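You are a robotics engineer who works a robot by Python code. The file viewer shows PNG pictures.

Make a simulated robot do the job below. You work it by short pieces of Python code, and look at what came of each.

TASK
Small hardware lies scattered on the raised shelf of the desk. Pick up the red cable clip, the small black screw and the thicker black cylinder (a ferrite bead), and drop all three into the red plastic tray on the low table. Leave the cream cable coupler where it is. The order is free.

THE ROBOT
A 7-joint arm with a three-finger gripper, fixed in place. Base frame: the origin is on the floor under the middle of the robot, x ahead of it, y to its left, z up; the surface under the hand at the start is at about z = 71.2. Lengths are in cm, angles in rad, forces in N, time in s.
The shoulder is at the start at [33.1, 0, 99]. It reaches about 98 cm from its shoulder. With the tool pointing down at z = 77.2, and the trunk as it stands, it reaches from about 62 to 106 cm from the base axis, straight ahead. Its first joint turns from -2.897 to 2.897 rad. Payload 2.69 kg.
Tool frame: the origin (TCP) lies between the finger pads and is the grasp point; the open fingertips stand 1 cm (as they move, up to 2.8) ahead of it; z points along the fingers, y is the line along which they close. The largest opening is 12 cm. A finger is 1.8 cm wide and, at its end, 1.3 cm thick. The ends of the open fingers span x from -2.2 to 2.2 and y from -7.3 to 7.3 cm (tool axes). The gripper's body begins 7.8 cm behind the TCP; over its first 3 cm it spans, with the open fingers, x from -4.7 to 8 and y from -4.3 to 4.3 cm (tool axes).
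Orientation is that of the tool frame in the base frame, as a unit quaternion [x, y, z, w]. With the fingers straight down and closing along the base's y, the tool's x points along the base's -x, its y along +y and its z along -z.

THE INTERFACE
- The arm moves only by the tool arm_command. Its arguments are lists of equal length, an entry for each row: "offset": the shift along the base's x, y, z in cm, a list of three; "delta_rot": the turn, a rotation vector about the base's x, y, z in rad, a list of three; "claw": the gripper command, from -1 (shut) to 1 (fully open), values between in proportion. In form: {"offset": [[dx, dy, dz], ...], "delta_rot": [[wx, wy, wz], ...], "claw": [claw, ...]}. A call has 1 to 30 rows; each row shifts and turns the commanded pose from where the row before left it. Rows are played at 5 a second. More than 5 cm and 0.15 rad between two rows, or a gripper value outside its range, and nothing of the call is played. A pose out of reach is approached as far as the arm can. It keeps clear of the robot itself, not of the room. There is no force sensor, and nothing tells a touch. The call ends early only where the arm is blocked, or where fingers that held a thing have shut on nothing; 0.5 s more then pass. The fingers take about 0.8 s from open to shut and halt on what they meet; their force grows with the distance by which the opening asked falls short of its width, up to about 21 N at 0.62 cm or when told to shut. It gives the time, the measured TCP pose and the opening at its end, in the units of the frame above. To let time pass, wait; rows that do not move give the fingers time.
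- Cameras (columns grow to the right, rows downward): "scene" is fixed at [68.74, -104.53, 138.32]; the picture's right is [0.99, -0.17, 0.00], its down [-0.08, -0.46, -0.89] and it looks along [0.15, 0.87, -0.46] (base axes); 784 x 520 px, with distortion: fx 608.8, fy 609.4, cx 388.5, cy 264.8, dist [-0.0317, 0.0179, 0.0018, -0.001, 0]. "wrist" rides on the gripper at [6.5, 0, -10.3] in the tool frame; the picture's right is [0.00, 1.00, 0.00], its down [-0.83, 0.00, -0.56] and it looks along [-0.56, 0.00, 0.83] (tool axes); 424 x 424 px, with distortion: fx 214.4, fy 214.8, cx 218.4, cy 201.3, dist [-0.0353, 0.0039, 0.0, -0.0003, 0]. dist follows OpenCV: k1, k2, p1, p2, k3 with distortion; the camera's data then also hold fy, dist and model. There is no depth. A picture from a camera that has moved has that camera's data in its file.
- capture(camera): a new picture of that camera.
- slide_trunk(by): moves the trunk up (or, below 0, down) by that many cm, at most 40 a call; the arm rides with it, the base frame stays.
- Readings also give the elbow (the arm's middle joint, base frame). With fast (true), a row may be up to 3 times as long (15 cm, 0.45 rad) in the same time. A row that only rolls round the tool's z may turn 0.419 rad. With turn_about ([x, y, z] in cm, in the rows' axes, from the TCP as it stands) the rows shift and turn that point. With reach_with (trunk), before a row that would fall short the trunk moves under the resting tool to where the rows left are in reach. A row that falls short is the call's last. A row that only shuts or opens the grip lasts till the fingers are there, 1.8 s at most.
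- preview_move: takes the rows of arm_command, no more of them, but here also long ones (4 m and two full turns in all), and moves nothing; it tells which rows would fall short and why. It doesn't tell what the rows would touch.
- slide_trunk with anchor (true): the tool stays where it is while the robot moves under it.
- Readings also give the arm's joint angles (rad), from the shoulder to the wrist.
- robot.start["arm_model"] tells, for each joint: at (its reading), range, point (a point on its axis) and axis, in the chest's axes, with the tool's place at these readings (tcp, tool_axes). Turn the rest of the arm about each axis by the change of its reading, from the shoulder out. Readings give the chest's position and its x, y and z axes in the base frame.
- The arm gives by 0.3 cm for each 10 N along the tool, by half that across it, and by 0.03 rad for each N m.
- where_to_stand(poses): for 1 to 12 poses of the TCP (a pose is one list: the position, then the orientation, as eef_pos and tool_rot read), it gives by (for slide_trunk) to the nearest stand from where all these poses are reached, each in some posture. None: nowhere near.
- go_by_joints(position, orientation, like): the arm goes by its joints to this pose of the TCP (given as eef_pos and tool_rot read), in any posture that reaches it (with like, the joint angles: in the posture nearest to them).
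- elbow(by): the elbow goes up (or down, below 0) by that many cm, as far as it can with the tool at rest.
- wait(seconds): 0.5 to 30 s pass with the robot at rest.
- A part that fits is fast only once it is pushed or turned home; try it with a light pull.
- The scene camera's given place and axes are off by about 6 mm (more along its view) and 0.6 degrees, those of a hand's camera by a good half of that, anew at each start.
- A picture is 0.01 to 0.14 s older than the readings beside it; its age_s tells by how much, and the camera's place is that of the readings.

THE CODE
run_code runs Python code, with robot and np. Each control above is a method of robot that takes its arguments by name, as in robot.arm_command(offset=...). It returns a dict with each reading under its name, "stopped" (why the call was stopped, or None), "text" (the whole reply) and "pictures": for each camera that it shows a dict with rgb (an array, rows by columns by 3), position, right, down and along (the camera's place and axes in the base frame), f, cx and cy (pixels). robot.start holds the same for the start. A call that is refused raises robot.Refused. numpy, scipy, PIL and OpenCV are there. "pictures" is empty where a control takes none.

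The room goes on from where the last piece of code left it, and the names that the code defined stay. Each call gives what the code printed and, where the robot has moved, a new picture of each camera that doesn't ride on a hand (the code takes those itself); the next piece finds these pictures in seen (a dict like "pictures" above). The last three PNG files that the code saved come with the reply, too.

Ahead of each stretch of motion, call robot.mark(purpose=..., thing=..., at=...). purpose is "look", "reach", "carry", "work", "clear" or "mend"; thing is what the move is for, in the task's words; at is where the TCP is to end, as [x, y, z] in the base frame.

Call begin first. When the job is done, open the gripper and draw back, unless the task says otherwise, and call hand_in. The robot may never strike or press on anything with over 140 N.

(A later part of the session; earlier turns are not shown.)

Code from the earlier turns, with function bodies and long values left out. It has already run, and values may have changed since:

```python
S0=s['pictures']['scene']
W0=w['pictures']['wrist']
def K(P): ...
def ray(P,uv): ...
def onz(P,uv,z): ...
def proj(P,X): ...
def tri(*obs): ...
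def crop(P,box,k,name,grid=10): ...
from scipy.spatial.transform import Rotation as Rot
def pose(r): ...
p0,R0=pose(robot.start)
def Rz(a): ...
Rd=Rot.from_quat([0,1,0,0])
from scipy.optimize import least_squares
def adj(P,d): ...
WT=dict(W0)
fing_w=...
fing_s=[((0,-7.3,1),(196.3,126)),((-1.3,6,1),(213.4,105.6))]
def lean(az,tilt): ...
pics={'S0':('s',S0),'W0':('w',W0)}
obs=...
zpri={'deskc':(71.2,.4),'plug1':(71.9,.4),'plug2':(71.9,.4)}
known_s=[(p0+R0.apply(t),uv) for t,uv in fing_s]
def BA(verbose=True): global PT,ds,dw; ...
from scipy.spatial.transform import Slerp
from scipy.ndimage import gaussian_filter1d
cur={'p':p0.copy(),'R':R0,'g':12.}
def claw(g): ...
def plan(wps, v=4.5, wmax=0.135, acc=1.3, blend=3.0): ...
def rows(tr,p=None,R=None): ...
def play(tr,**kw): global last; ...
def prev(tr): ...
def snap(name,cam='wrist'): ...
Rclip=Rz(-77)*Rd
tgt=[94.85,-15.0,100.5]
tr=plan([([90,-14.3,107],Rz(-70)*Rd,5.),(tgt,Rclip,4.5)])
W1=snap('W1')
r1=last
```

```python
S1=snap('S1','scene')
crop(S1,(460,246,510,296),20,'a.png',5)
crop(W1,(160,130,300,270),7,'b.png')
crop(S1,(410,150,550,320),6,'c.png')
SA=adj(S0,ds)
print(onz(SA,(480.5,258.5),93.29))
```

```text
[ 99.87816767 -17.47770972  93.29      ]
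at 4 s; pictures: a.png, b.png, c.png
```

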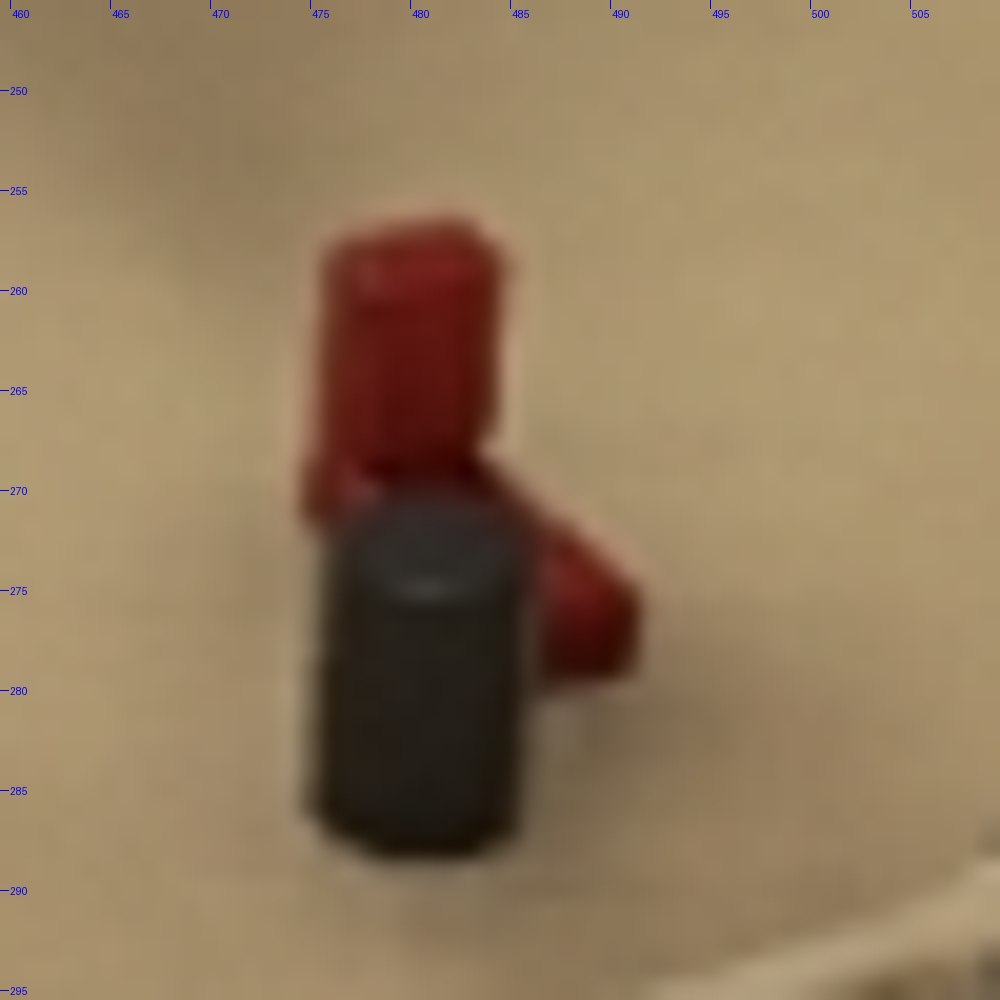

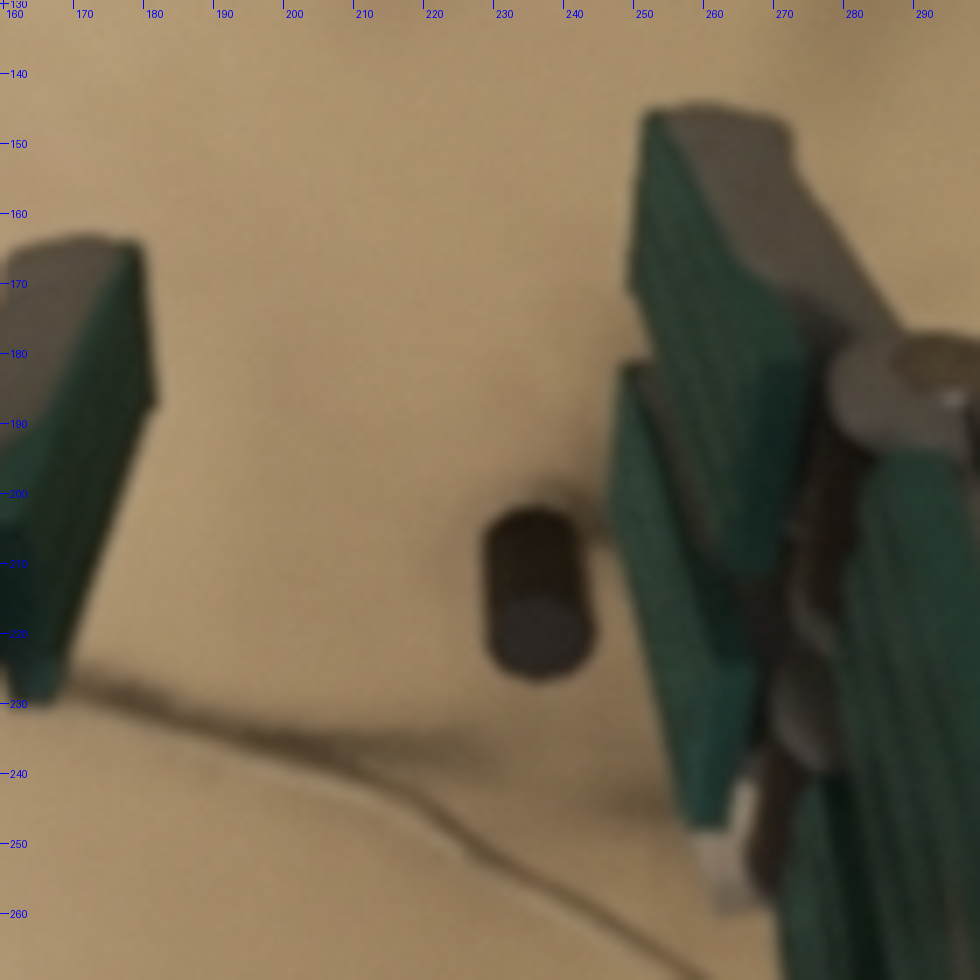

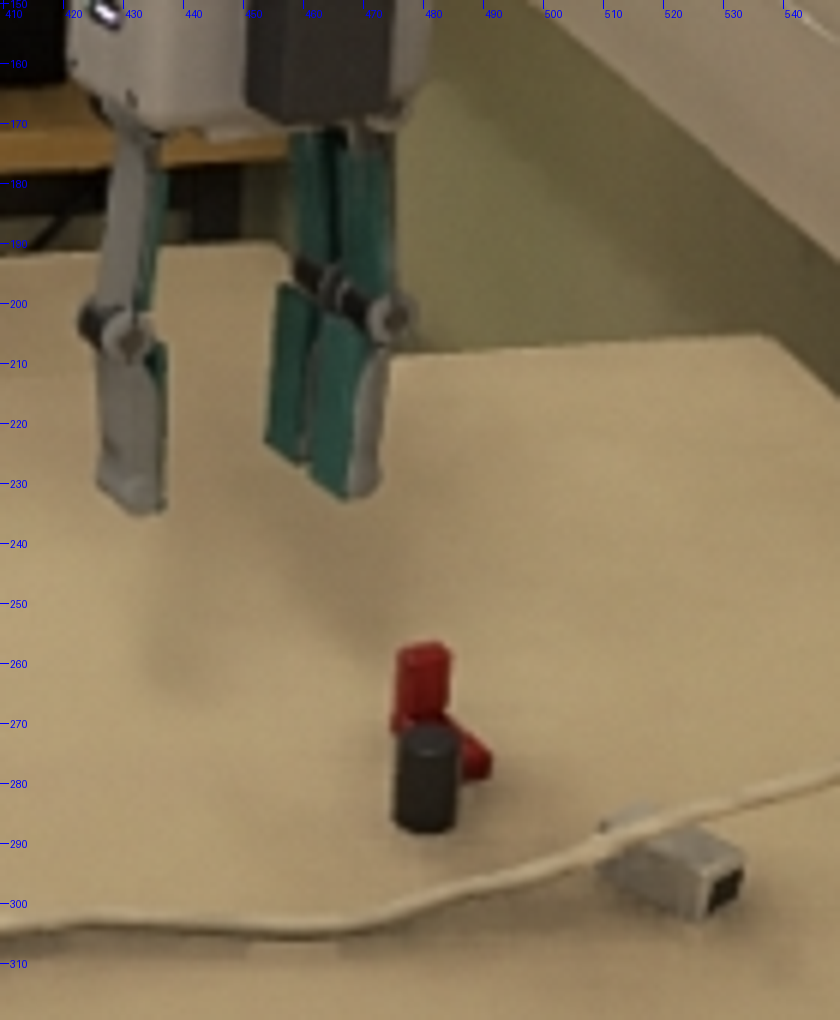

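```python
p1,R1=pose(r1)
A=adj(WT,dw)
for y,uv in [(2.28,(251.5,145)),(2.28,(249.3,170.5)),(2.28,(248.3,181.3)),(2.28,(246.5,202)),(-2.28,(179.7,164)),(-2.28,(182,187.5))]:
    o,d=ray(A,uv); print(uv,(o+d*(y-o[1])/d[1]).round(2),(o+d*(2.75-o[2])/d[2]).round(2))
obs['bead'].append(('W1',(236.2,213.7)))
obs['beadtop']=[('S0',(481,272.8)),('W0',(164.2,279.5)),('W1',(236.7,220.3))]
obs['beadbot']=[('S0',(480.1,285.9)),('W0',(165.8,272.7)),('W1',(235.6,207.5))]
obs['plug2'].append(('W1',(39.5,53.5)))
for t in [(2.2,2.28,2.75),(-2.2,2.28,2.75),(-.9,-2.28,2.75)]: print(t,proj(SA,p1+R1.apply(t)))
known_s+= [(p1+R1.apply((2.2,2.28,2.75)),(453.5,223.3)),(p1+R1.apply((-2.2,2.28,2.75)),(467,233)),(p1+R1.apply((-.9,-2.28,2.75)),(437,234.6))]
BA(); SA=adj(S0,ds)
ct=onz(SA,(480.3,258.2),PT['cliptop'][2]); ce=onz(SA,(488.2,277.2),PT['cliptoe'][2]); print(ct,ce)
for az,tilt in [(0,0),(-15,2),(-15,4),(-15,6),(-77,5),(-77,10),(-50,5),(-50,8)]:
    R=lean(az,tilt)*Rclip
    q=np.array([100,-18.1,91])-R.apply([0,0,2.75])
    t=[(q+[0,0,5],R,4),(q,R,4)]
    print(az,tilt,robot.preview_move(**rows(t))['text'])
```

```text
(251.5, 145) [2.24 2.28 2.63] [2.2  2.3  2.75]
(249.3, 170.5) [0.52 2.28 2.58] [0.43 2.31 2.75]
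(248.3, 181.3) [-0.3   2.28  2.58] [-0.39  2.31  2.75]
(246.5, 202) [-1.97  2.28  2.53] [-2.12  2.32  2.75]
(179.7, 164) [ 1.03 -2.28  2.43] [ 0.88 -2.34  2.75]
(182, 187.5) [-0.71 -2.28  2.4 ] [-0.91 -2.35  2.75]
(2.2, 2.28, 2.75) [[454.60364221 222.08920471]]
(-2.2, 2.28, 2.75) [[467.68953442 231.87054594]]
(-0.9, -2.28, 2.75) [[438.88998852 233.36321052]]
fw [-0.3  0.1]
fw [-0.4 -0.1]
fw [ 0.8 -0.6]
fw [-0.7 -0.7]
fw [1.2 0. ]
fw [ 1.3 -0.4]
fs [-0.1  0.2]
fs [-0.1 -0.4]
fs [-0.  -0.2]
fs [-0.6 -0.1]
fs [ 0.7 -0.3]
bead [ 98.83 -21.99  92.06] [('S0', [-0.0, 0.1]), ('W0', [0.2, 0.1]), ('W1', [-0.0, 0.1])]
cliptop [ 94.91 -14.39  93.45] [('S0', [-0.0, 0.0]), ('W0', [0.0, 0.0])]
cliptoe [ 95.57 -17.21  91.26] [('S0', [-0.1, 0.1]), ('W0', [0.0, 0.2])]
screwhead [ 89.9  -61.78  90.88] [('S0', [0.0, -0.0]), ('W0', [-0.0, -0.1])]
shelfc [83.21 10.71 90.27] [('S0', [-0.2, 0.3]), ('W0', [0.1, 0.4])]
deskc [43.03 12.37 71.  ] [('S0', [1.1, -0.2]), ('W0', [-0.2, -0.8])]
trayb [68.94 25.07 68.45] [('S0', [-0.3, 0.2]), ('W0', [0.1, 0.5])]
trayt [69.04 24.99 77.14] [('S0', [-0.2, 0.2]), ('W0', [0.1, 0.3])]
plug1 [58.78 -7.01 71.84] [('S0', [0.2, -0.1]), ('W0', [-0.1, -0.3])]
plug2 [ 66.53 -13.66  71.85] [('S0', [0.0, -0.0]), ('W0', [-0.3, 0.0]), ('W1', [0.0, -0.1])]
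beadtop [ 98.78 -21.97  93.23] [('S0', [0.0, 0.1]), ('W0', [-0.0, 0.5]), ('W1', [-0.1, -0.1])]
beadbot [ 98.83 -21.98  90.89] [('S0', [0.1, -0.0]), ('W0', [0.2, -0.1]), ('W1', [-0.1, 0.0])]
[ 0.162 -0.366  1.352  0.008  0.008 -0.006] [ 0.182 -0.171 -0.241 -0.002  0.001 -0.001]
[100.1182995  -17.33375236  93.45069506] [100.78335022 -20.0146144   91.25867961]
0 0 every row is in reach
-15 2 every row is in reach
-15 4 every row is in reach
-15 6 every row is in reach
-77 5 every row is in reach
-77 10 every row is in reach
-50 5 every row is in reach
-50 8 every row is in reach
at 4 s; pictures: scene
```

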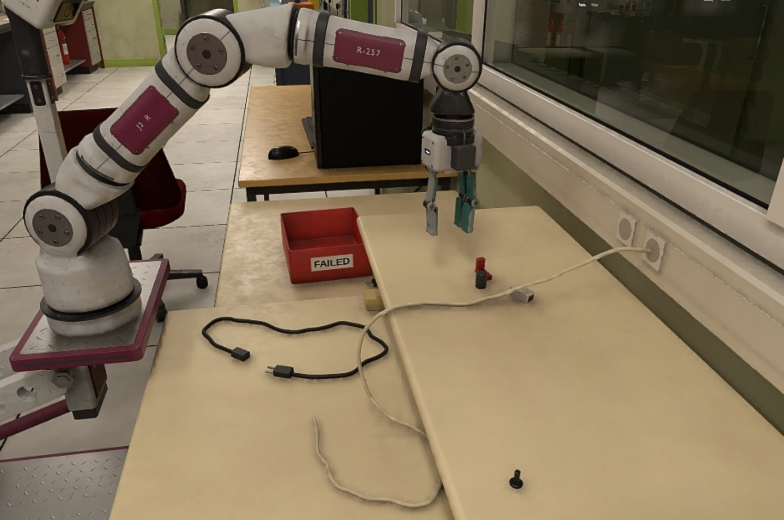

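```python
robot.mark(purpose='reach',thing='red cable clip',at=[100.25,-18.0,93.8])
tr=plan([([100.2,-17.97,97.7],Rclip,4.5)],v=3)
prev(tr); play(tr)
W2=snap('W2'); r2=last
crop(W2,(160,110,300,250),7,'b.png')
```

```text
5 every row is in reach
t 5.4 rows 5 pos [100.12 -17.85  97.92] err [-0.08  0.12  0.22] [-0.002  0.001  0.001] gap 4.56 q [0.272, 0.962, 0.04, 0.623, -0.035, 1.555, 1.096]
at 5 s; pictures: scene, W2.png, b.png
```

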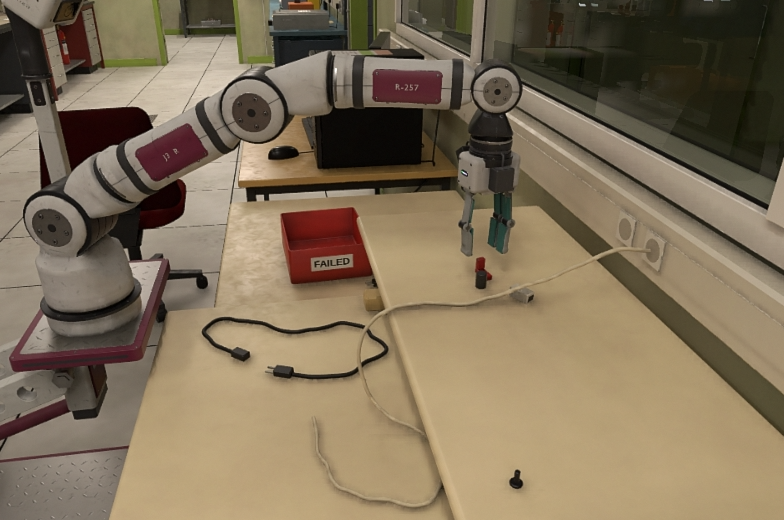

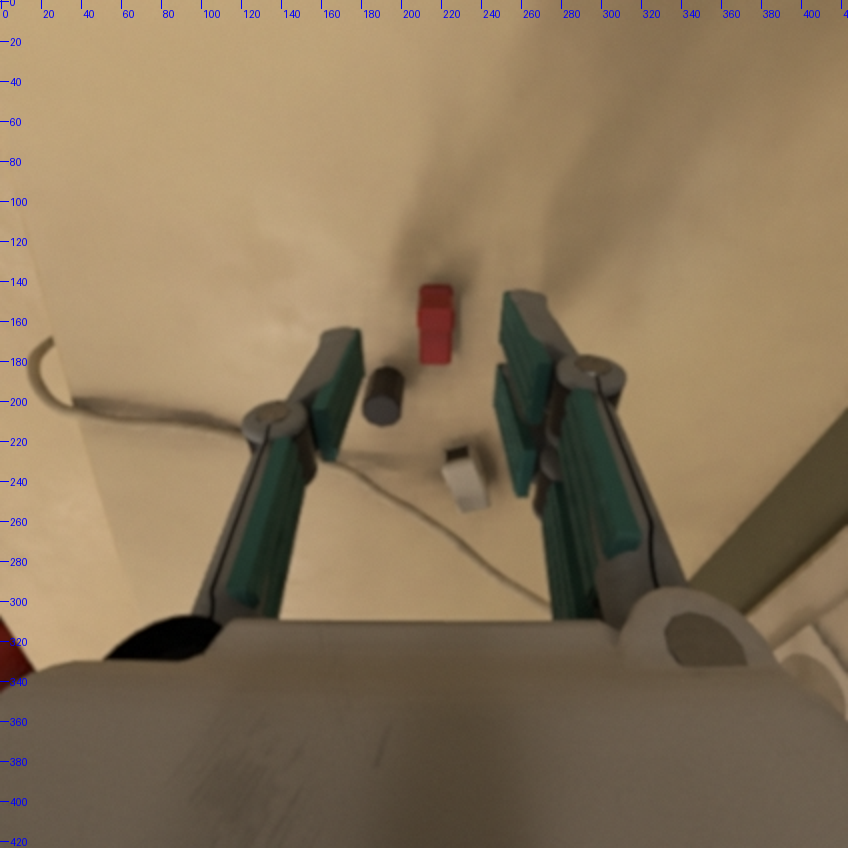

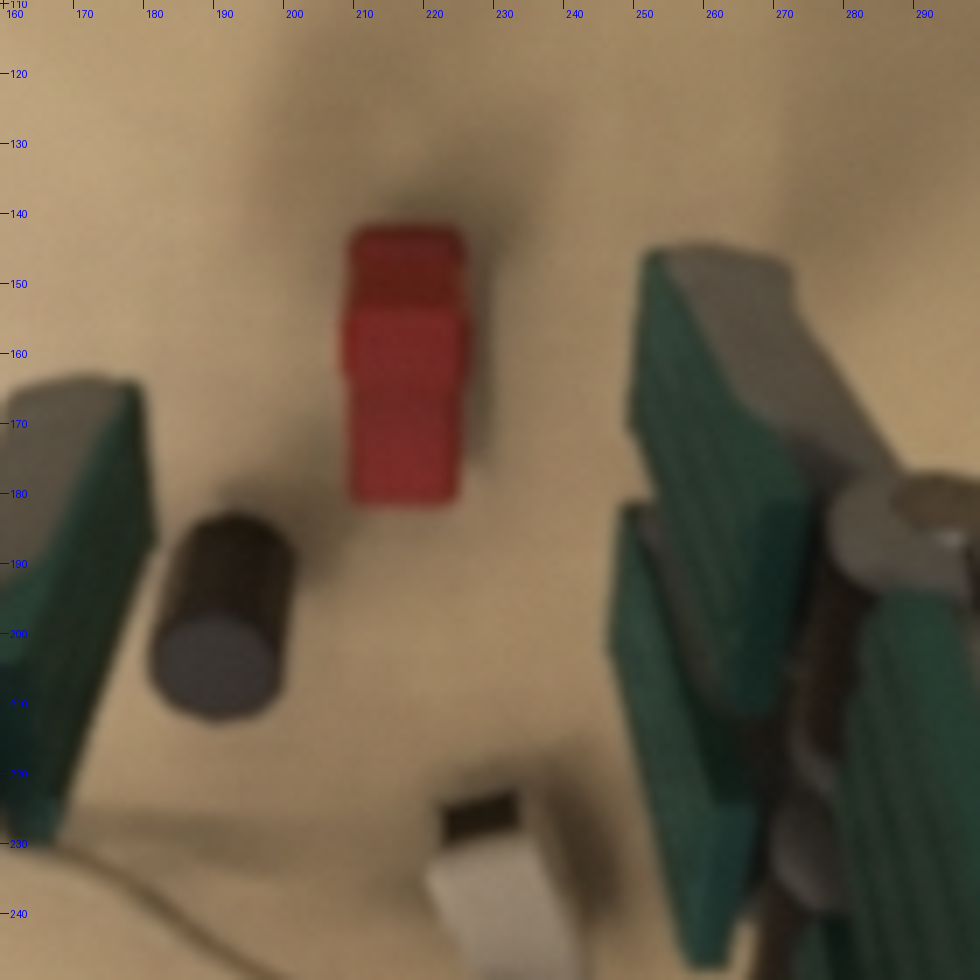

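```python
obs['beadtop'].append(('W2',(190.4,204.6)))
obs['beadbot'].append(('W2',(193.3,190.0)))
obs['ct2']=[('S0',(480.3,258.2)),('W2',(217.4,158.8))]
obs['ce2']=[('S0',(488.3,275.6)),('W2',(217.2,181.3))]
BA(); SA=adj(S0,ds); A2=adj(W2,dw)
p2,R2=pose(r2)
for n in ('ct2','ce2','beadtop'): print(n,R2.inv().apply(PT[n]-p2).round(2))
for z in (90.5,90.75,91): print(z,R2.inv().apply(onz(A2,(217.5,141.5),z)-p2).round(2))
print(R2.inv().apply(onz(A2,(208.3,153.3),PT['ct2'][2])-p2),R2.inv().apply(onz(A2,(226.3,164),PT['ct2'][2])-p2))
print(robot.capture(camera='wrist')['text'])
```

```text
fw [-0.3 -0. ]
fw [-0.4 -0.2]
fw [ 0.8 -0.6]
fw [-0.7 -0.7]
fw [1.  0.2]
fw [ 1.1 -0.3]
fs [-0.1  0.1]
fs [-0.1 -0.4]
fs [-0.  -0.1]
fs [-0.5 -0. ]
fs [ 0.7 -0.3]
bead [ 98.82 -22.    92.07] [('S0', [0.0, 0.1]), ('W0', [0.4, 0.0]), ('W1', [-0.1, 0.1])]
cliptop [ 94.9  -14.43  93.49] [('S0', [-0.0, 0.0]), ('W0', [0.0, 0.0])]
cliptoe [ 95.55 -17.25  91.3 ] [('S0', [-0.1, 0.1]), ('W0', [0.0, 0.2])]
screwhead [ 89.84 -61.8   90.92] [('S0', [0.0, -0.0]), ('W0', [-0.0, -0.0])]
shelfc [83.23 10.66 90.32] [('S0', [-0.2, 0.3]), ('W0', [0.1, 0.4])]
deskc [43.1  12.38 71.02] [('S0', [1.2, -0.2]), ('W0', [-0.2, -0.8])]
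trayb [68.99 25.02 68.52] [('S0', [-0.3, 0.2]), ('W0', [0.1, 0.4])]
trayt [69.09 24.93 77.2 ] [('S0', [-0.2, 0.1]), ('W0', [0.1, 0.3])]
plug1 [58.81 -7.   71.86] [('S0', [0.2, -0.1]), ('W0', [-0.1, -0.3])]
plug2 [ 66.55 -13.64  71.86] [('S0', [0.1, 0.0]), ('W0', [-0.2, -0.0]), ('W1', [-0.0, -0.1])]
beadtop [ 98.76 -22.04  93.28] [('S0', [0.1, 0.1]), ('W0', [-0.1, 0.5]), ('W1', [-0.4, 0.6]), ('W2', [0.2, -0.7])]
beadbot [ 98.8  -22.03  90.94] [('S0', [0.1, -0.1]), ('W0', [0.1, -0.1]), ('W1', [-0.4, 0.5]), ('W2', [0.3, -0.3])]
ct2 [100.05 -17.43  93.51] [('S0', [-0.2, 0.0]), ('W2', [0.1, 0.0])]
ce2 [100.68 -20.24  91.69] [('S0', [-0.0, 0.0]), ('W2', [0.0, 0.0])]
[ 0.083 -0.321  1.389  0.008  0.009 -0.006] [ 0.199 -0.186 -0.231 -0.003  0.001  0.   ]
ct2 [0.43 0.03 4.41]
ce2 [-2.45  0.01  6.23]
beadtop [-3.76 -2.26  4.65]
90.5 [0.73 0.04 7.42]
90.75 [0.81 0.04 7.17]
91 [0.89 0.04 6.92]
[ 0.85705677 -0.63064355  4.41115966] [0.01931497 0.69583615 4.41012452]
taken
at 5 s; pictures: none, as the robot has not moved
```

```python
g=np.array([100.2,-18.1,93.95])
robot.mark(purpose='reach',thing='red cable clip',at=g.tolist())
tr=plan([(g,Rclip,3.4)],v=1.6,acc=.8)
tr+=[(g,Rclip,3.4),(g,Rclip,0)]
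play(tr)
W3=snap('W3'); r3=last
S3=snap('S3','scene'); crop(S3,(440,220,540,310),9,'c.png')
```

```text
t 7.1 rows 7 pos [100.08 -18.04  94.07] err [-0.12  0.06  0.12] [-0.002  0.004  0.001] gap 1.41 q [0.274, 0.965, 0.037, 0.726, -0.033, 1.454, 1.094]
at 7 s; pictures: scene, W3.png, c.png
```

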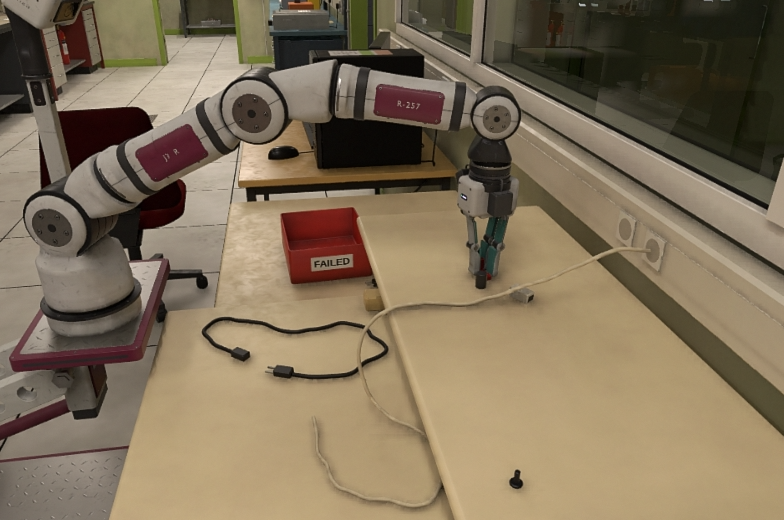

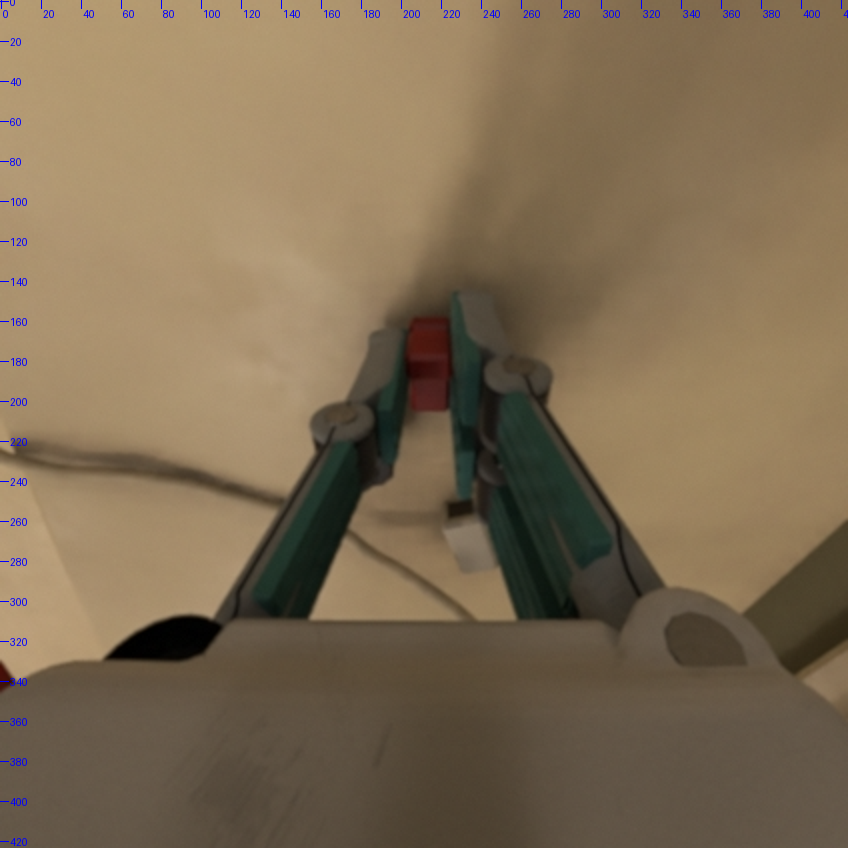

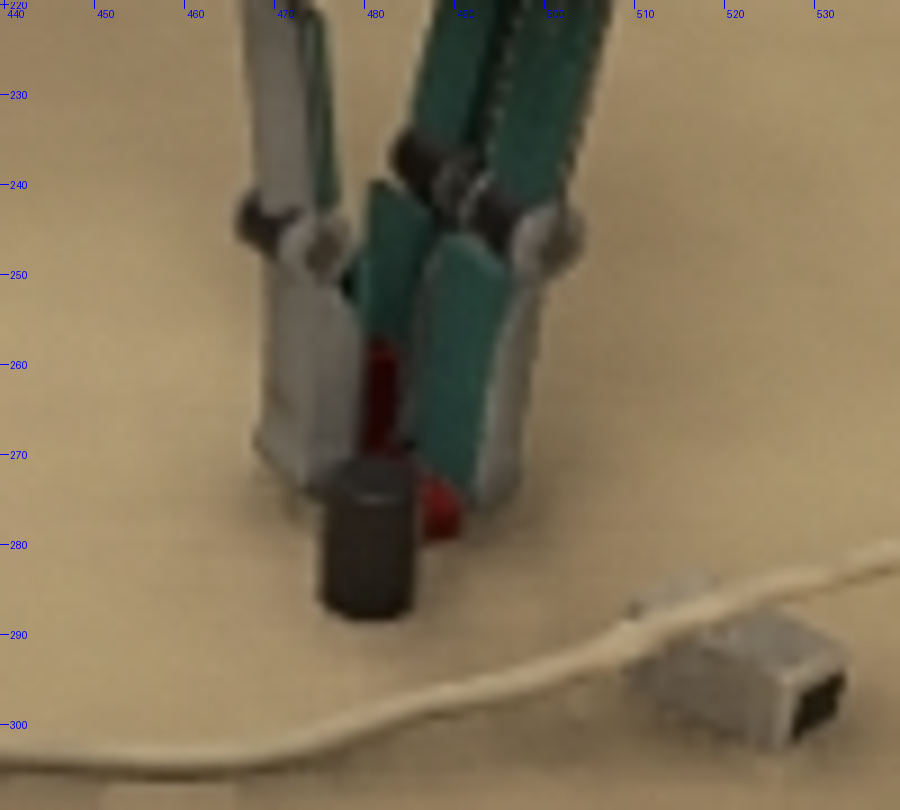

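```python
C=np.array([onz(SA,uv,77.2) for uv in [(289,250),(280,213),(353,206.5)]]); print(C.round(1)); tc=(C[0]+C[2])/2; print(tc)
Rt=Rz(-30)*Rd
drop1=np.array([tc[0]+1.5,tc[1]+4,73.3])
robot.mark(purpose='carry',thing='red cable clip',at=drop1.tolist())
tr=plan([(g+[-.6,.2,6.5],Rclip,0),([82.5,24,100],Rz(-35)*Rd,0),([drop1[0],drop1[1]-1,93],Rt,0),([drop1[0],drop1[1],84],Rt,0)],blend=2.2)
for t in tr: print(t[0].round(1),end='')
pv=robot.preview_move(**rows(tr))['text']; print(pv)
if pv.startswith('every row'):
    play(tr); W4=snap('W4'); r4=last
```

```text
[[69.1 25.  77.2]
 [67.5 48.  77.2]
 [87.  49.7 77.2]]
[78.08179673 37.34506992 77.2       ]
[100.1 -18.1  94.8][ 99.9 -18.   96.9][ 99.2 -16.8  99.9][ 97.5 -12.8 100.4][ 95.9  -8.8 100.4][ 94.3  -4.9 100.3][ 92.6  -0.8 100.3][ 91.    3.2 100.2][ 89.4   7.2 100.2][ 87.7  11.2 100.1][ 86.1  15.2 100.1][ 84.5  19.2 100. ][82.9 23.2 99.8][81.9 27.2 98.6][81.2 31.1 96.9][80.5 35.1 95.3][79.9 38.8 93.3][79.6 40.7 89.6][79.6 41.1 86.5][79.6 41.3 84.6][79.6 41.3 84. ]every row is in reach
t 12.3 rows 21 pos [79.52 41.4  84.12] err [-0.06  0.05  0.12] [-0.002 -0.001 -0.005] gap 1.41 q [-0.545, 0.819, 0.312, 1.349, -0.269, 1.012, 1.433]
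at 12 s; pictures: scene, W4.png
```

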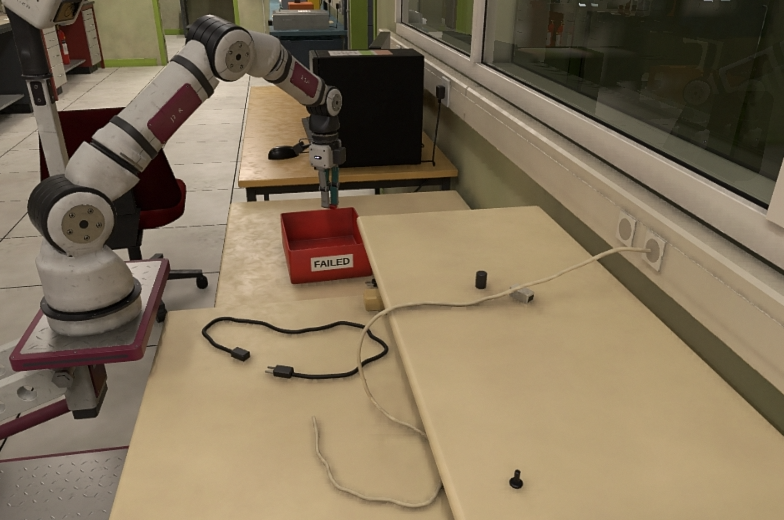

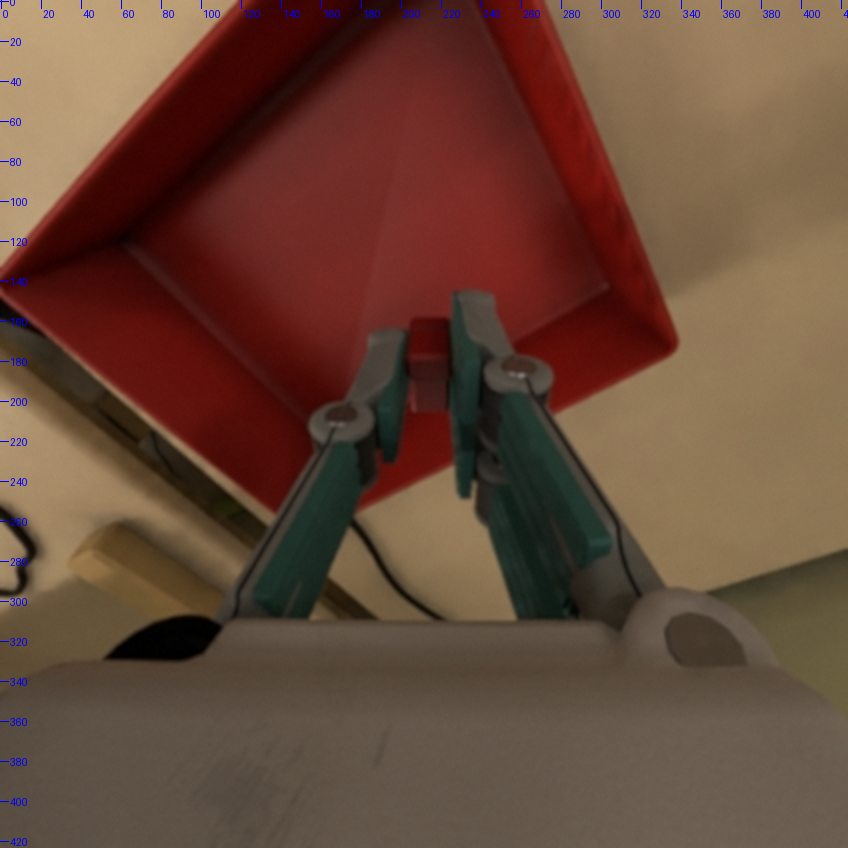

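```python
A4=adj(W4,dw)
print('rim far',tri((SA,(353,206.5)),(A4,(339,172))))
print('floor far',tri((SA,(352,234.5)),(A4,(304,142))))
print('rim near',onz(A4,(-2,141),77.2),'floor near',onz(A4,(62,121),68.9))
```

```text
rim far (array([87.02, 50.34, 76.86]), [0.1, 0.1])
floor far (array([86.57, 49.87, 68.83]), [0.06, 0.06])
rim near [69.3048055  26.10473273 77.2       ] floor near [69.81387785 26.17781651 68.9       ]
at 12 s; pictures: none, as the robot has not moved
```

```python
drop1[2]=72.9
robot.mark(purpose='carry',thing='red cable clip',at=drop1.tolist())
play(plan([(drop1,Rt,0)],v=3.5))
robot.mark(purpose='clear',thing='red cable clip',at=drop1.tolist())
play([(drop1,Rt,4.4)])
W5=snap('W5')
```

```text
t 13.8 rows 6 pos [79.49 41.4  73.13] err [-0.09  0.05  0.23] [-0.002 -0.001 -0.005] gap 1.41 q [-0.576, 0.976, 0.258, 1.381, -0.293, 0.82, 1.452]
t 14.6 rows 1 pos [79.55 41.48 73.19] err [-0.03  0.13  0.29] [-0.002 -0.001 -0.005] gap 4.37 q [-0.574, 0.977, 0.258, 1.377, -0.293, 0.822, 1.452]
at 15 s; pictures: scene, W5.png
```

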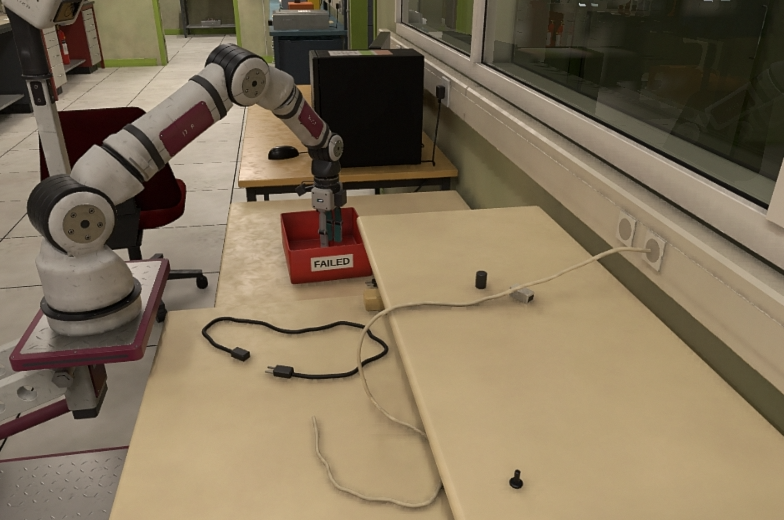

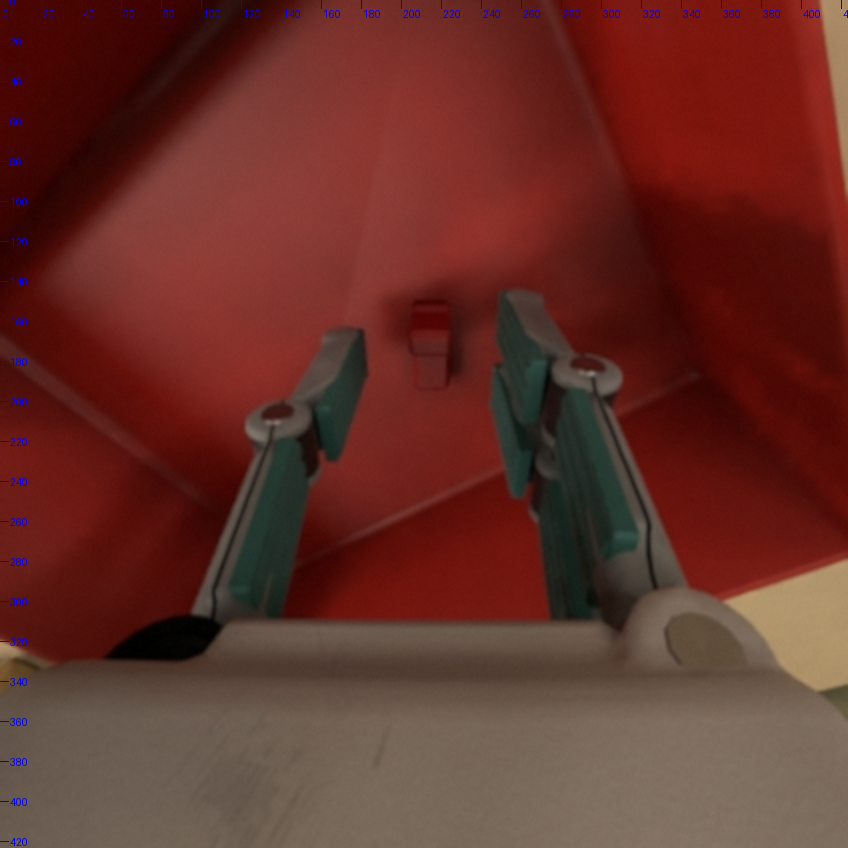

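```python
Rb=Rz(-30)*Rd
b=np.array([98.8,-22.03,94.1])
robot.mark(purpose='reach',thing='ferrite bead',at=b.tolist())
tr=plan([([drop1[0],drop1[1],84],Rt,4.4),([80.3,36,95],Rt,4.4),([83.5,22,100.5],Rt,4.4),([96.3,-15,99.8],Rb,4.4),([b[0],b[1],98],Rb,4.4)],blend=2.2)
pv=robot.preview_move(**rows(tr))['text']; print(len(tr),pv)
if pv.startswith('every row'):
    play(tr); W6=snap('W6'); r6=last; crop(W6,(160,110,300,250),7,'b.png')
```

```text
23 every row is in reach
t 20.3 rows 23 pos [ 98.74 -21.9   98.21] err [-0.06  0.13  0.21] [-0.002  0.001 -0.005] gap 4.37 q [0.386, 0.962, 0.204, 0.625, -0.166, 1.564, 0.262]
at 20 s; pictures: scene, W6.png, b.png
```

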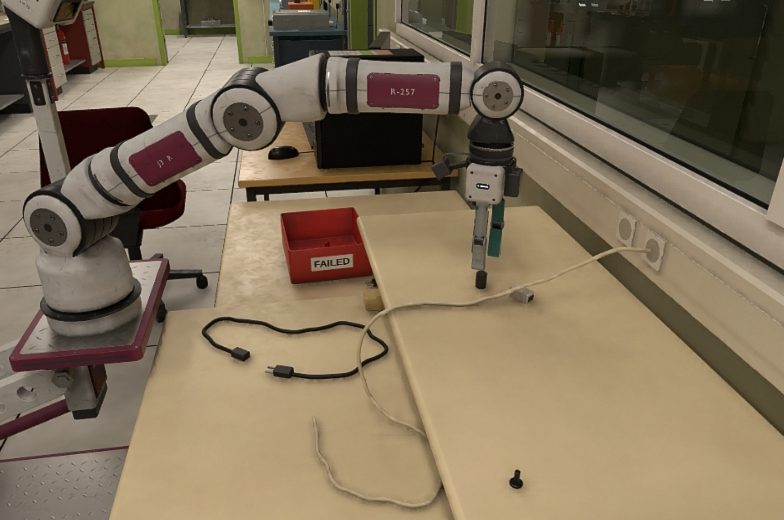

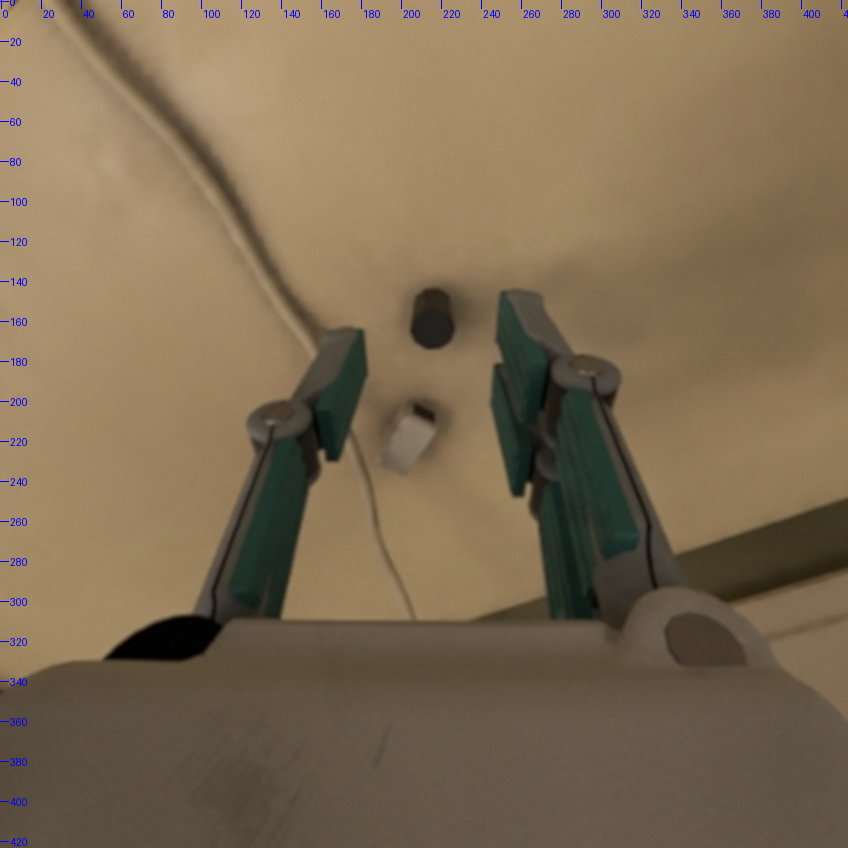

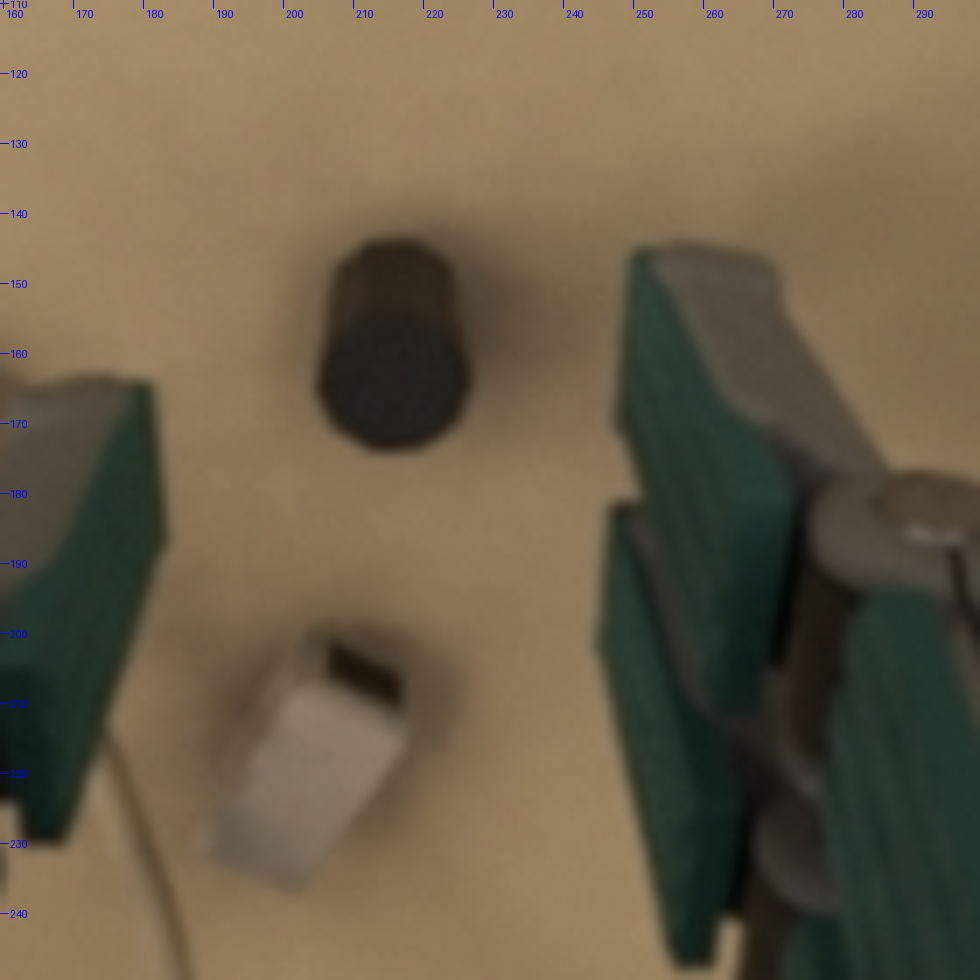

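```python
obs['beadtop'].append(('W6',(215.7,163.9)))
obs['beadbot'].append(('W6',(215.9,152.2)))
BA(False); SA=adj(S0,ds); A6=adj(W6,dw); p6,R6=pose(r6)
print({n:PT[n].round(2) for n in('beadtop','beadbot','screwhead')})
bt=onz(A6,(215.7,163.9),PT['beadtop'][2]); print(bt,R6.inv().apply(bt-p6))
if np.linalg.norm(bt[:2]-b[:2])<.5:
    b=np.array([bt[0]+.06,bt[1]-.08,94.05])
    robot.mark(purpose='reach',thing='ferrite bead',at=b.tolist())
    play(plan([(b,Rb,3.4)],v=1.6,acc=.8)+[(b,Rb,0)])
    W7=snap('W7'); r7=last
    S7=snap('S7','scene'); crop(S7,(440,220,540,310),9,'c.png')
```

```text
{'beadtop': array([ 98.8 , -22.  ,  93.32]), 'beadbot': array([ 98.82, -21.99,  90.95]), 'screwhead': array([ 89.88, -61.78,  90.93])}
[ 98.86670492 -22.01257328  93.32408657] [-0.16362258 -0.02392307  4.88605488]
t 22.4 rows 6 pos [ 98.74 -22.18  94.19] err [-0.19 -0.09  0.14] [-0.001 -0.004 -0.005] gap 1.7 q [0.396, 0.956, 0.199, 0.752, -0.162, 1.44, 0.267]
at 22 s; pictures: scene, W7.png, c.png
```

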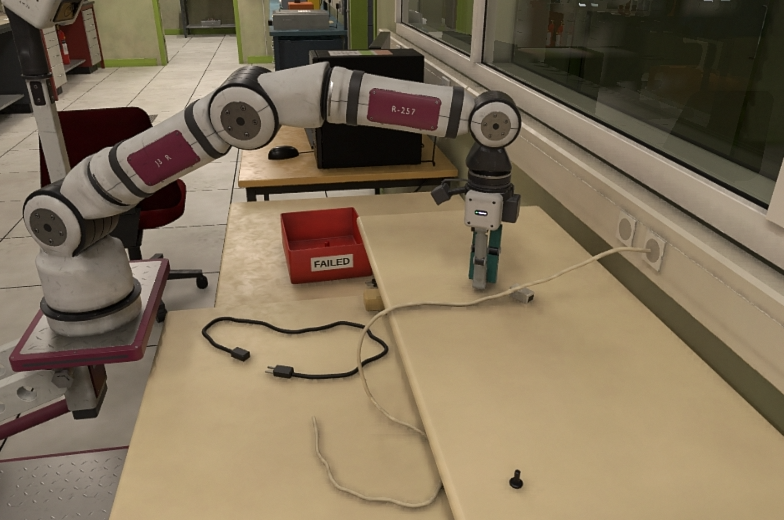

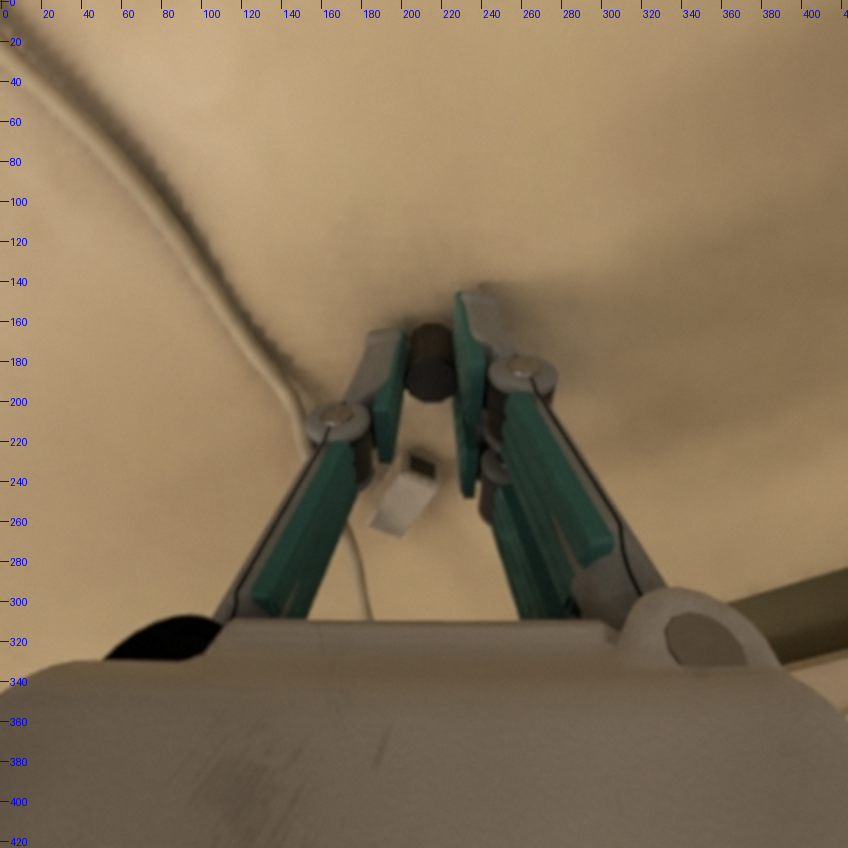

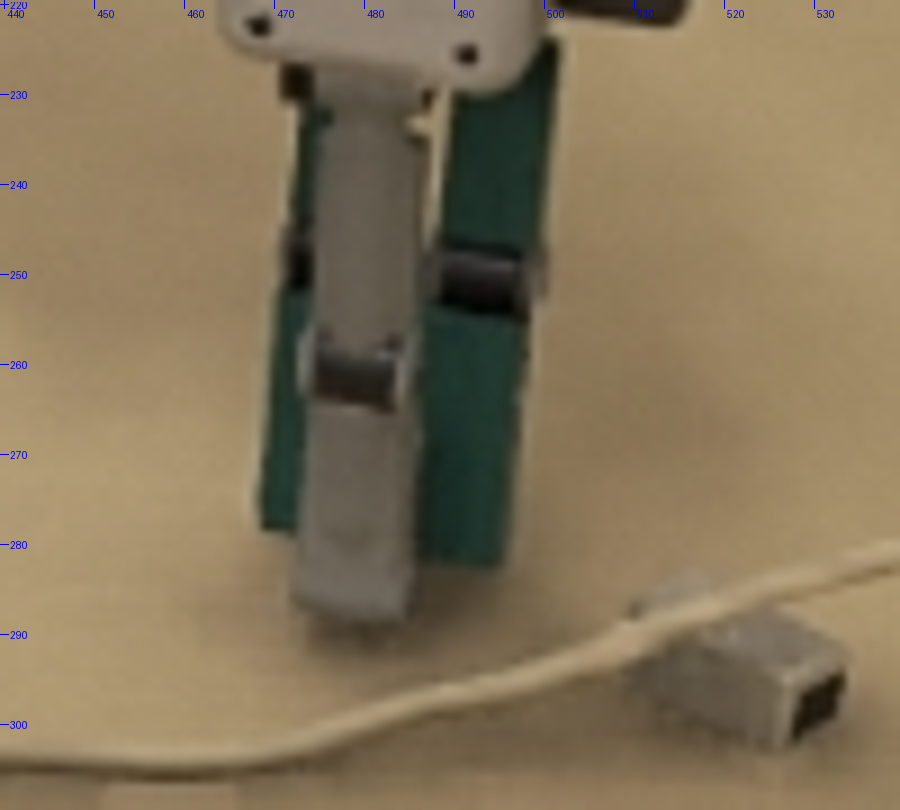

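```python
drop2=np.array([80.0,34.3,72.7])
robot.mark(purpose='carry',thing='ferrite bead',at=drop2.tolist())
tr=plan([(b+[-.8,.5,6.3],Rb,0),([83,21,99.5],Rt,0),([drop2[0],drop2[1]-.5,93],Rt,0),([drop2[0],drop2[1],84],Rt,0),(drop2,Rt,0)],blend=2.2,acc=1.1)
pv=robot.preview_move(**rows(tr))['text']; print(len(tr),pv)
if pv.startswith('every row'):
    ok=play(tr); W8=snap('W8')
    if ok and last['finger_gap']>1.2:
        robot.mark(purpose='clear',thing='ferrite bead',at=drop2.tolist())
        play([(drop2,Rt,4.0)]); W9=snap('W9')
```

```text
23 every row is in reach
t 28.0 rows 23 pos [80.07 34.27 73.02] err [ 0.07 -0.03  0.32] [-0.003 -0.003 -0.005] gap 1.7 q [-0.466, 0.899, 0.253, 1.564, -0.307, 0.714, 1.388]
t 28.6 rows 1 pos [80.02 34.25 73.  ] err [ 0.02 -0.05  0.3 ] [-0.003 -0.003 -0.005] gap 3.97 q [-0.466, 0.899, 0.253, 1.564, -0.307, 0.716, 1.388]
at 29 s; pictures: scene, W8.png, W9.png
```

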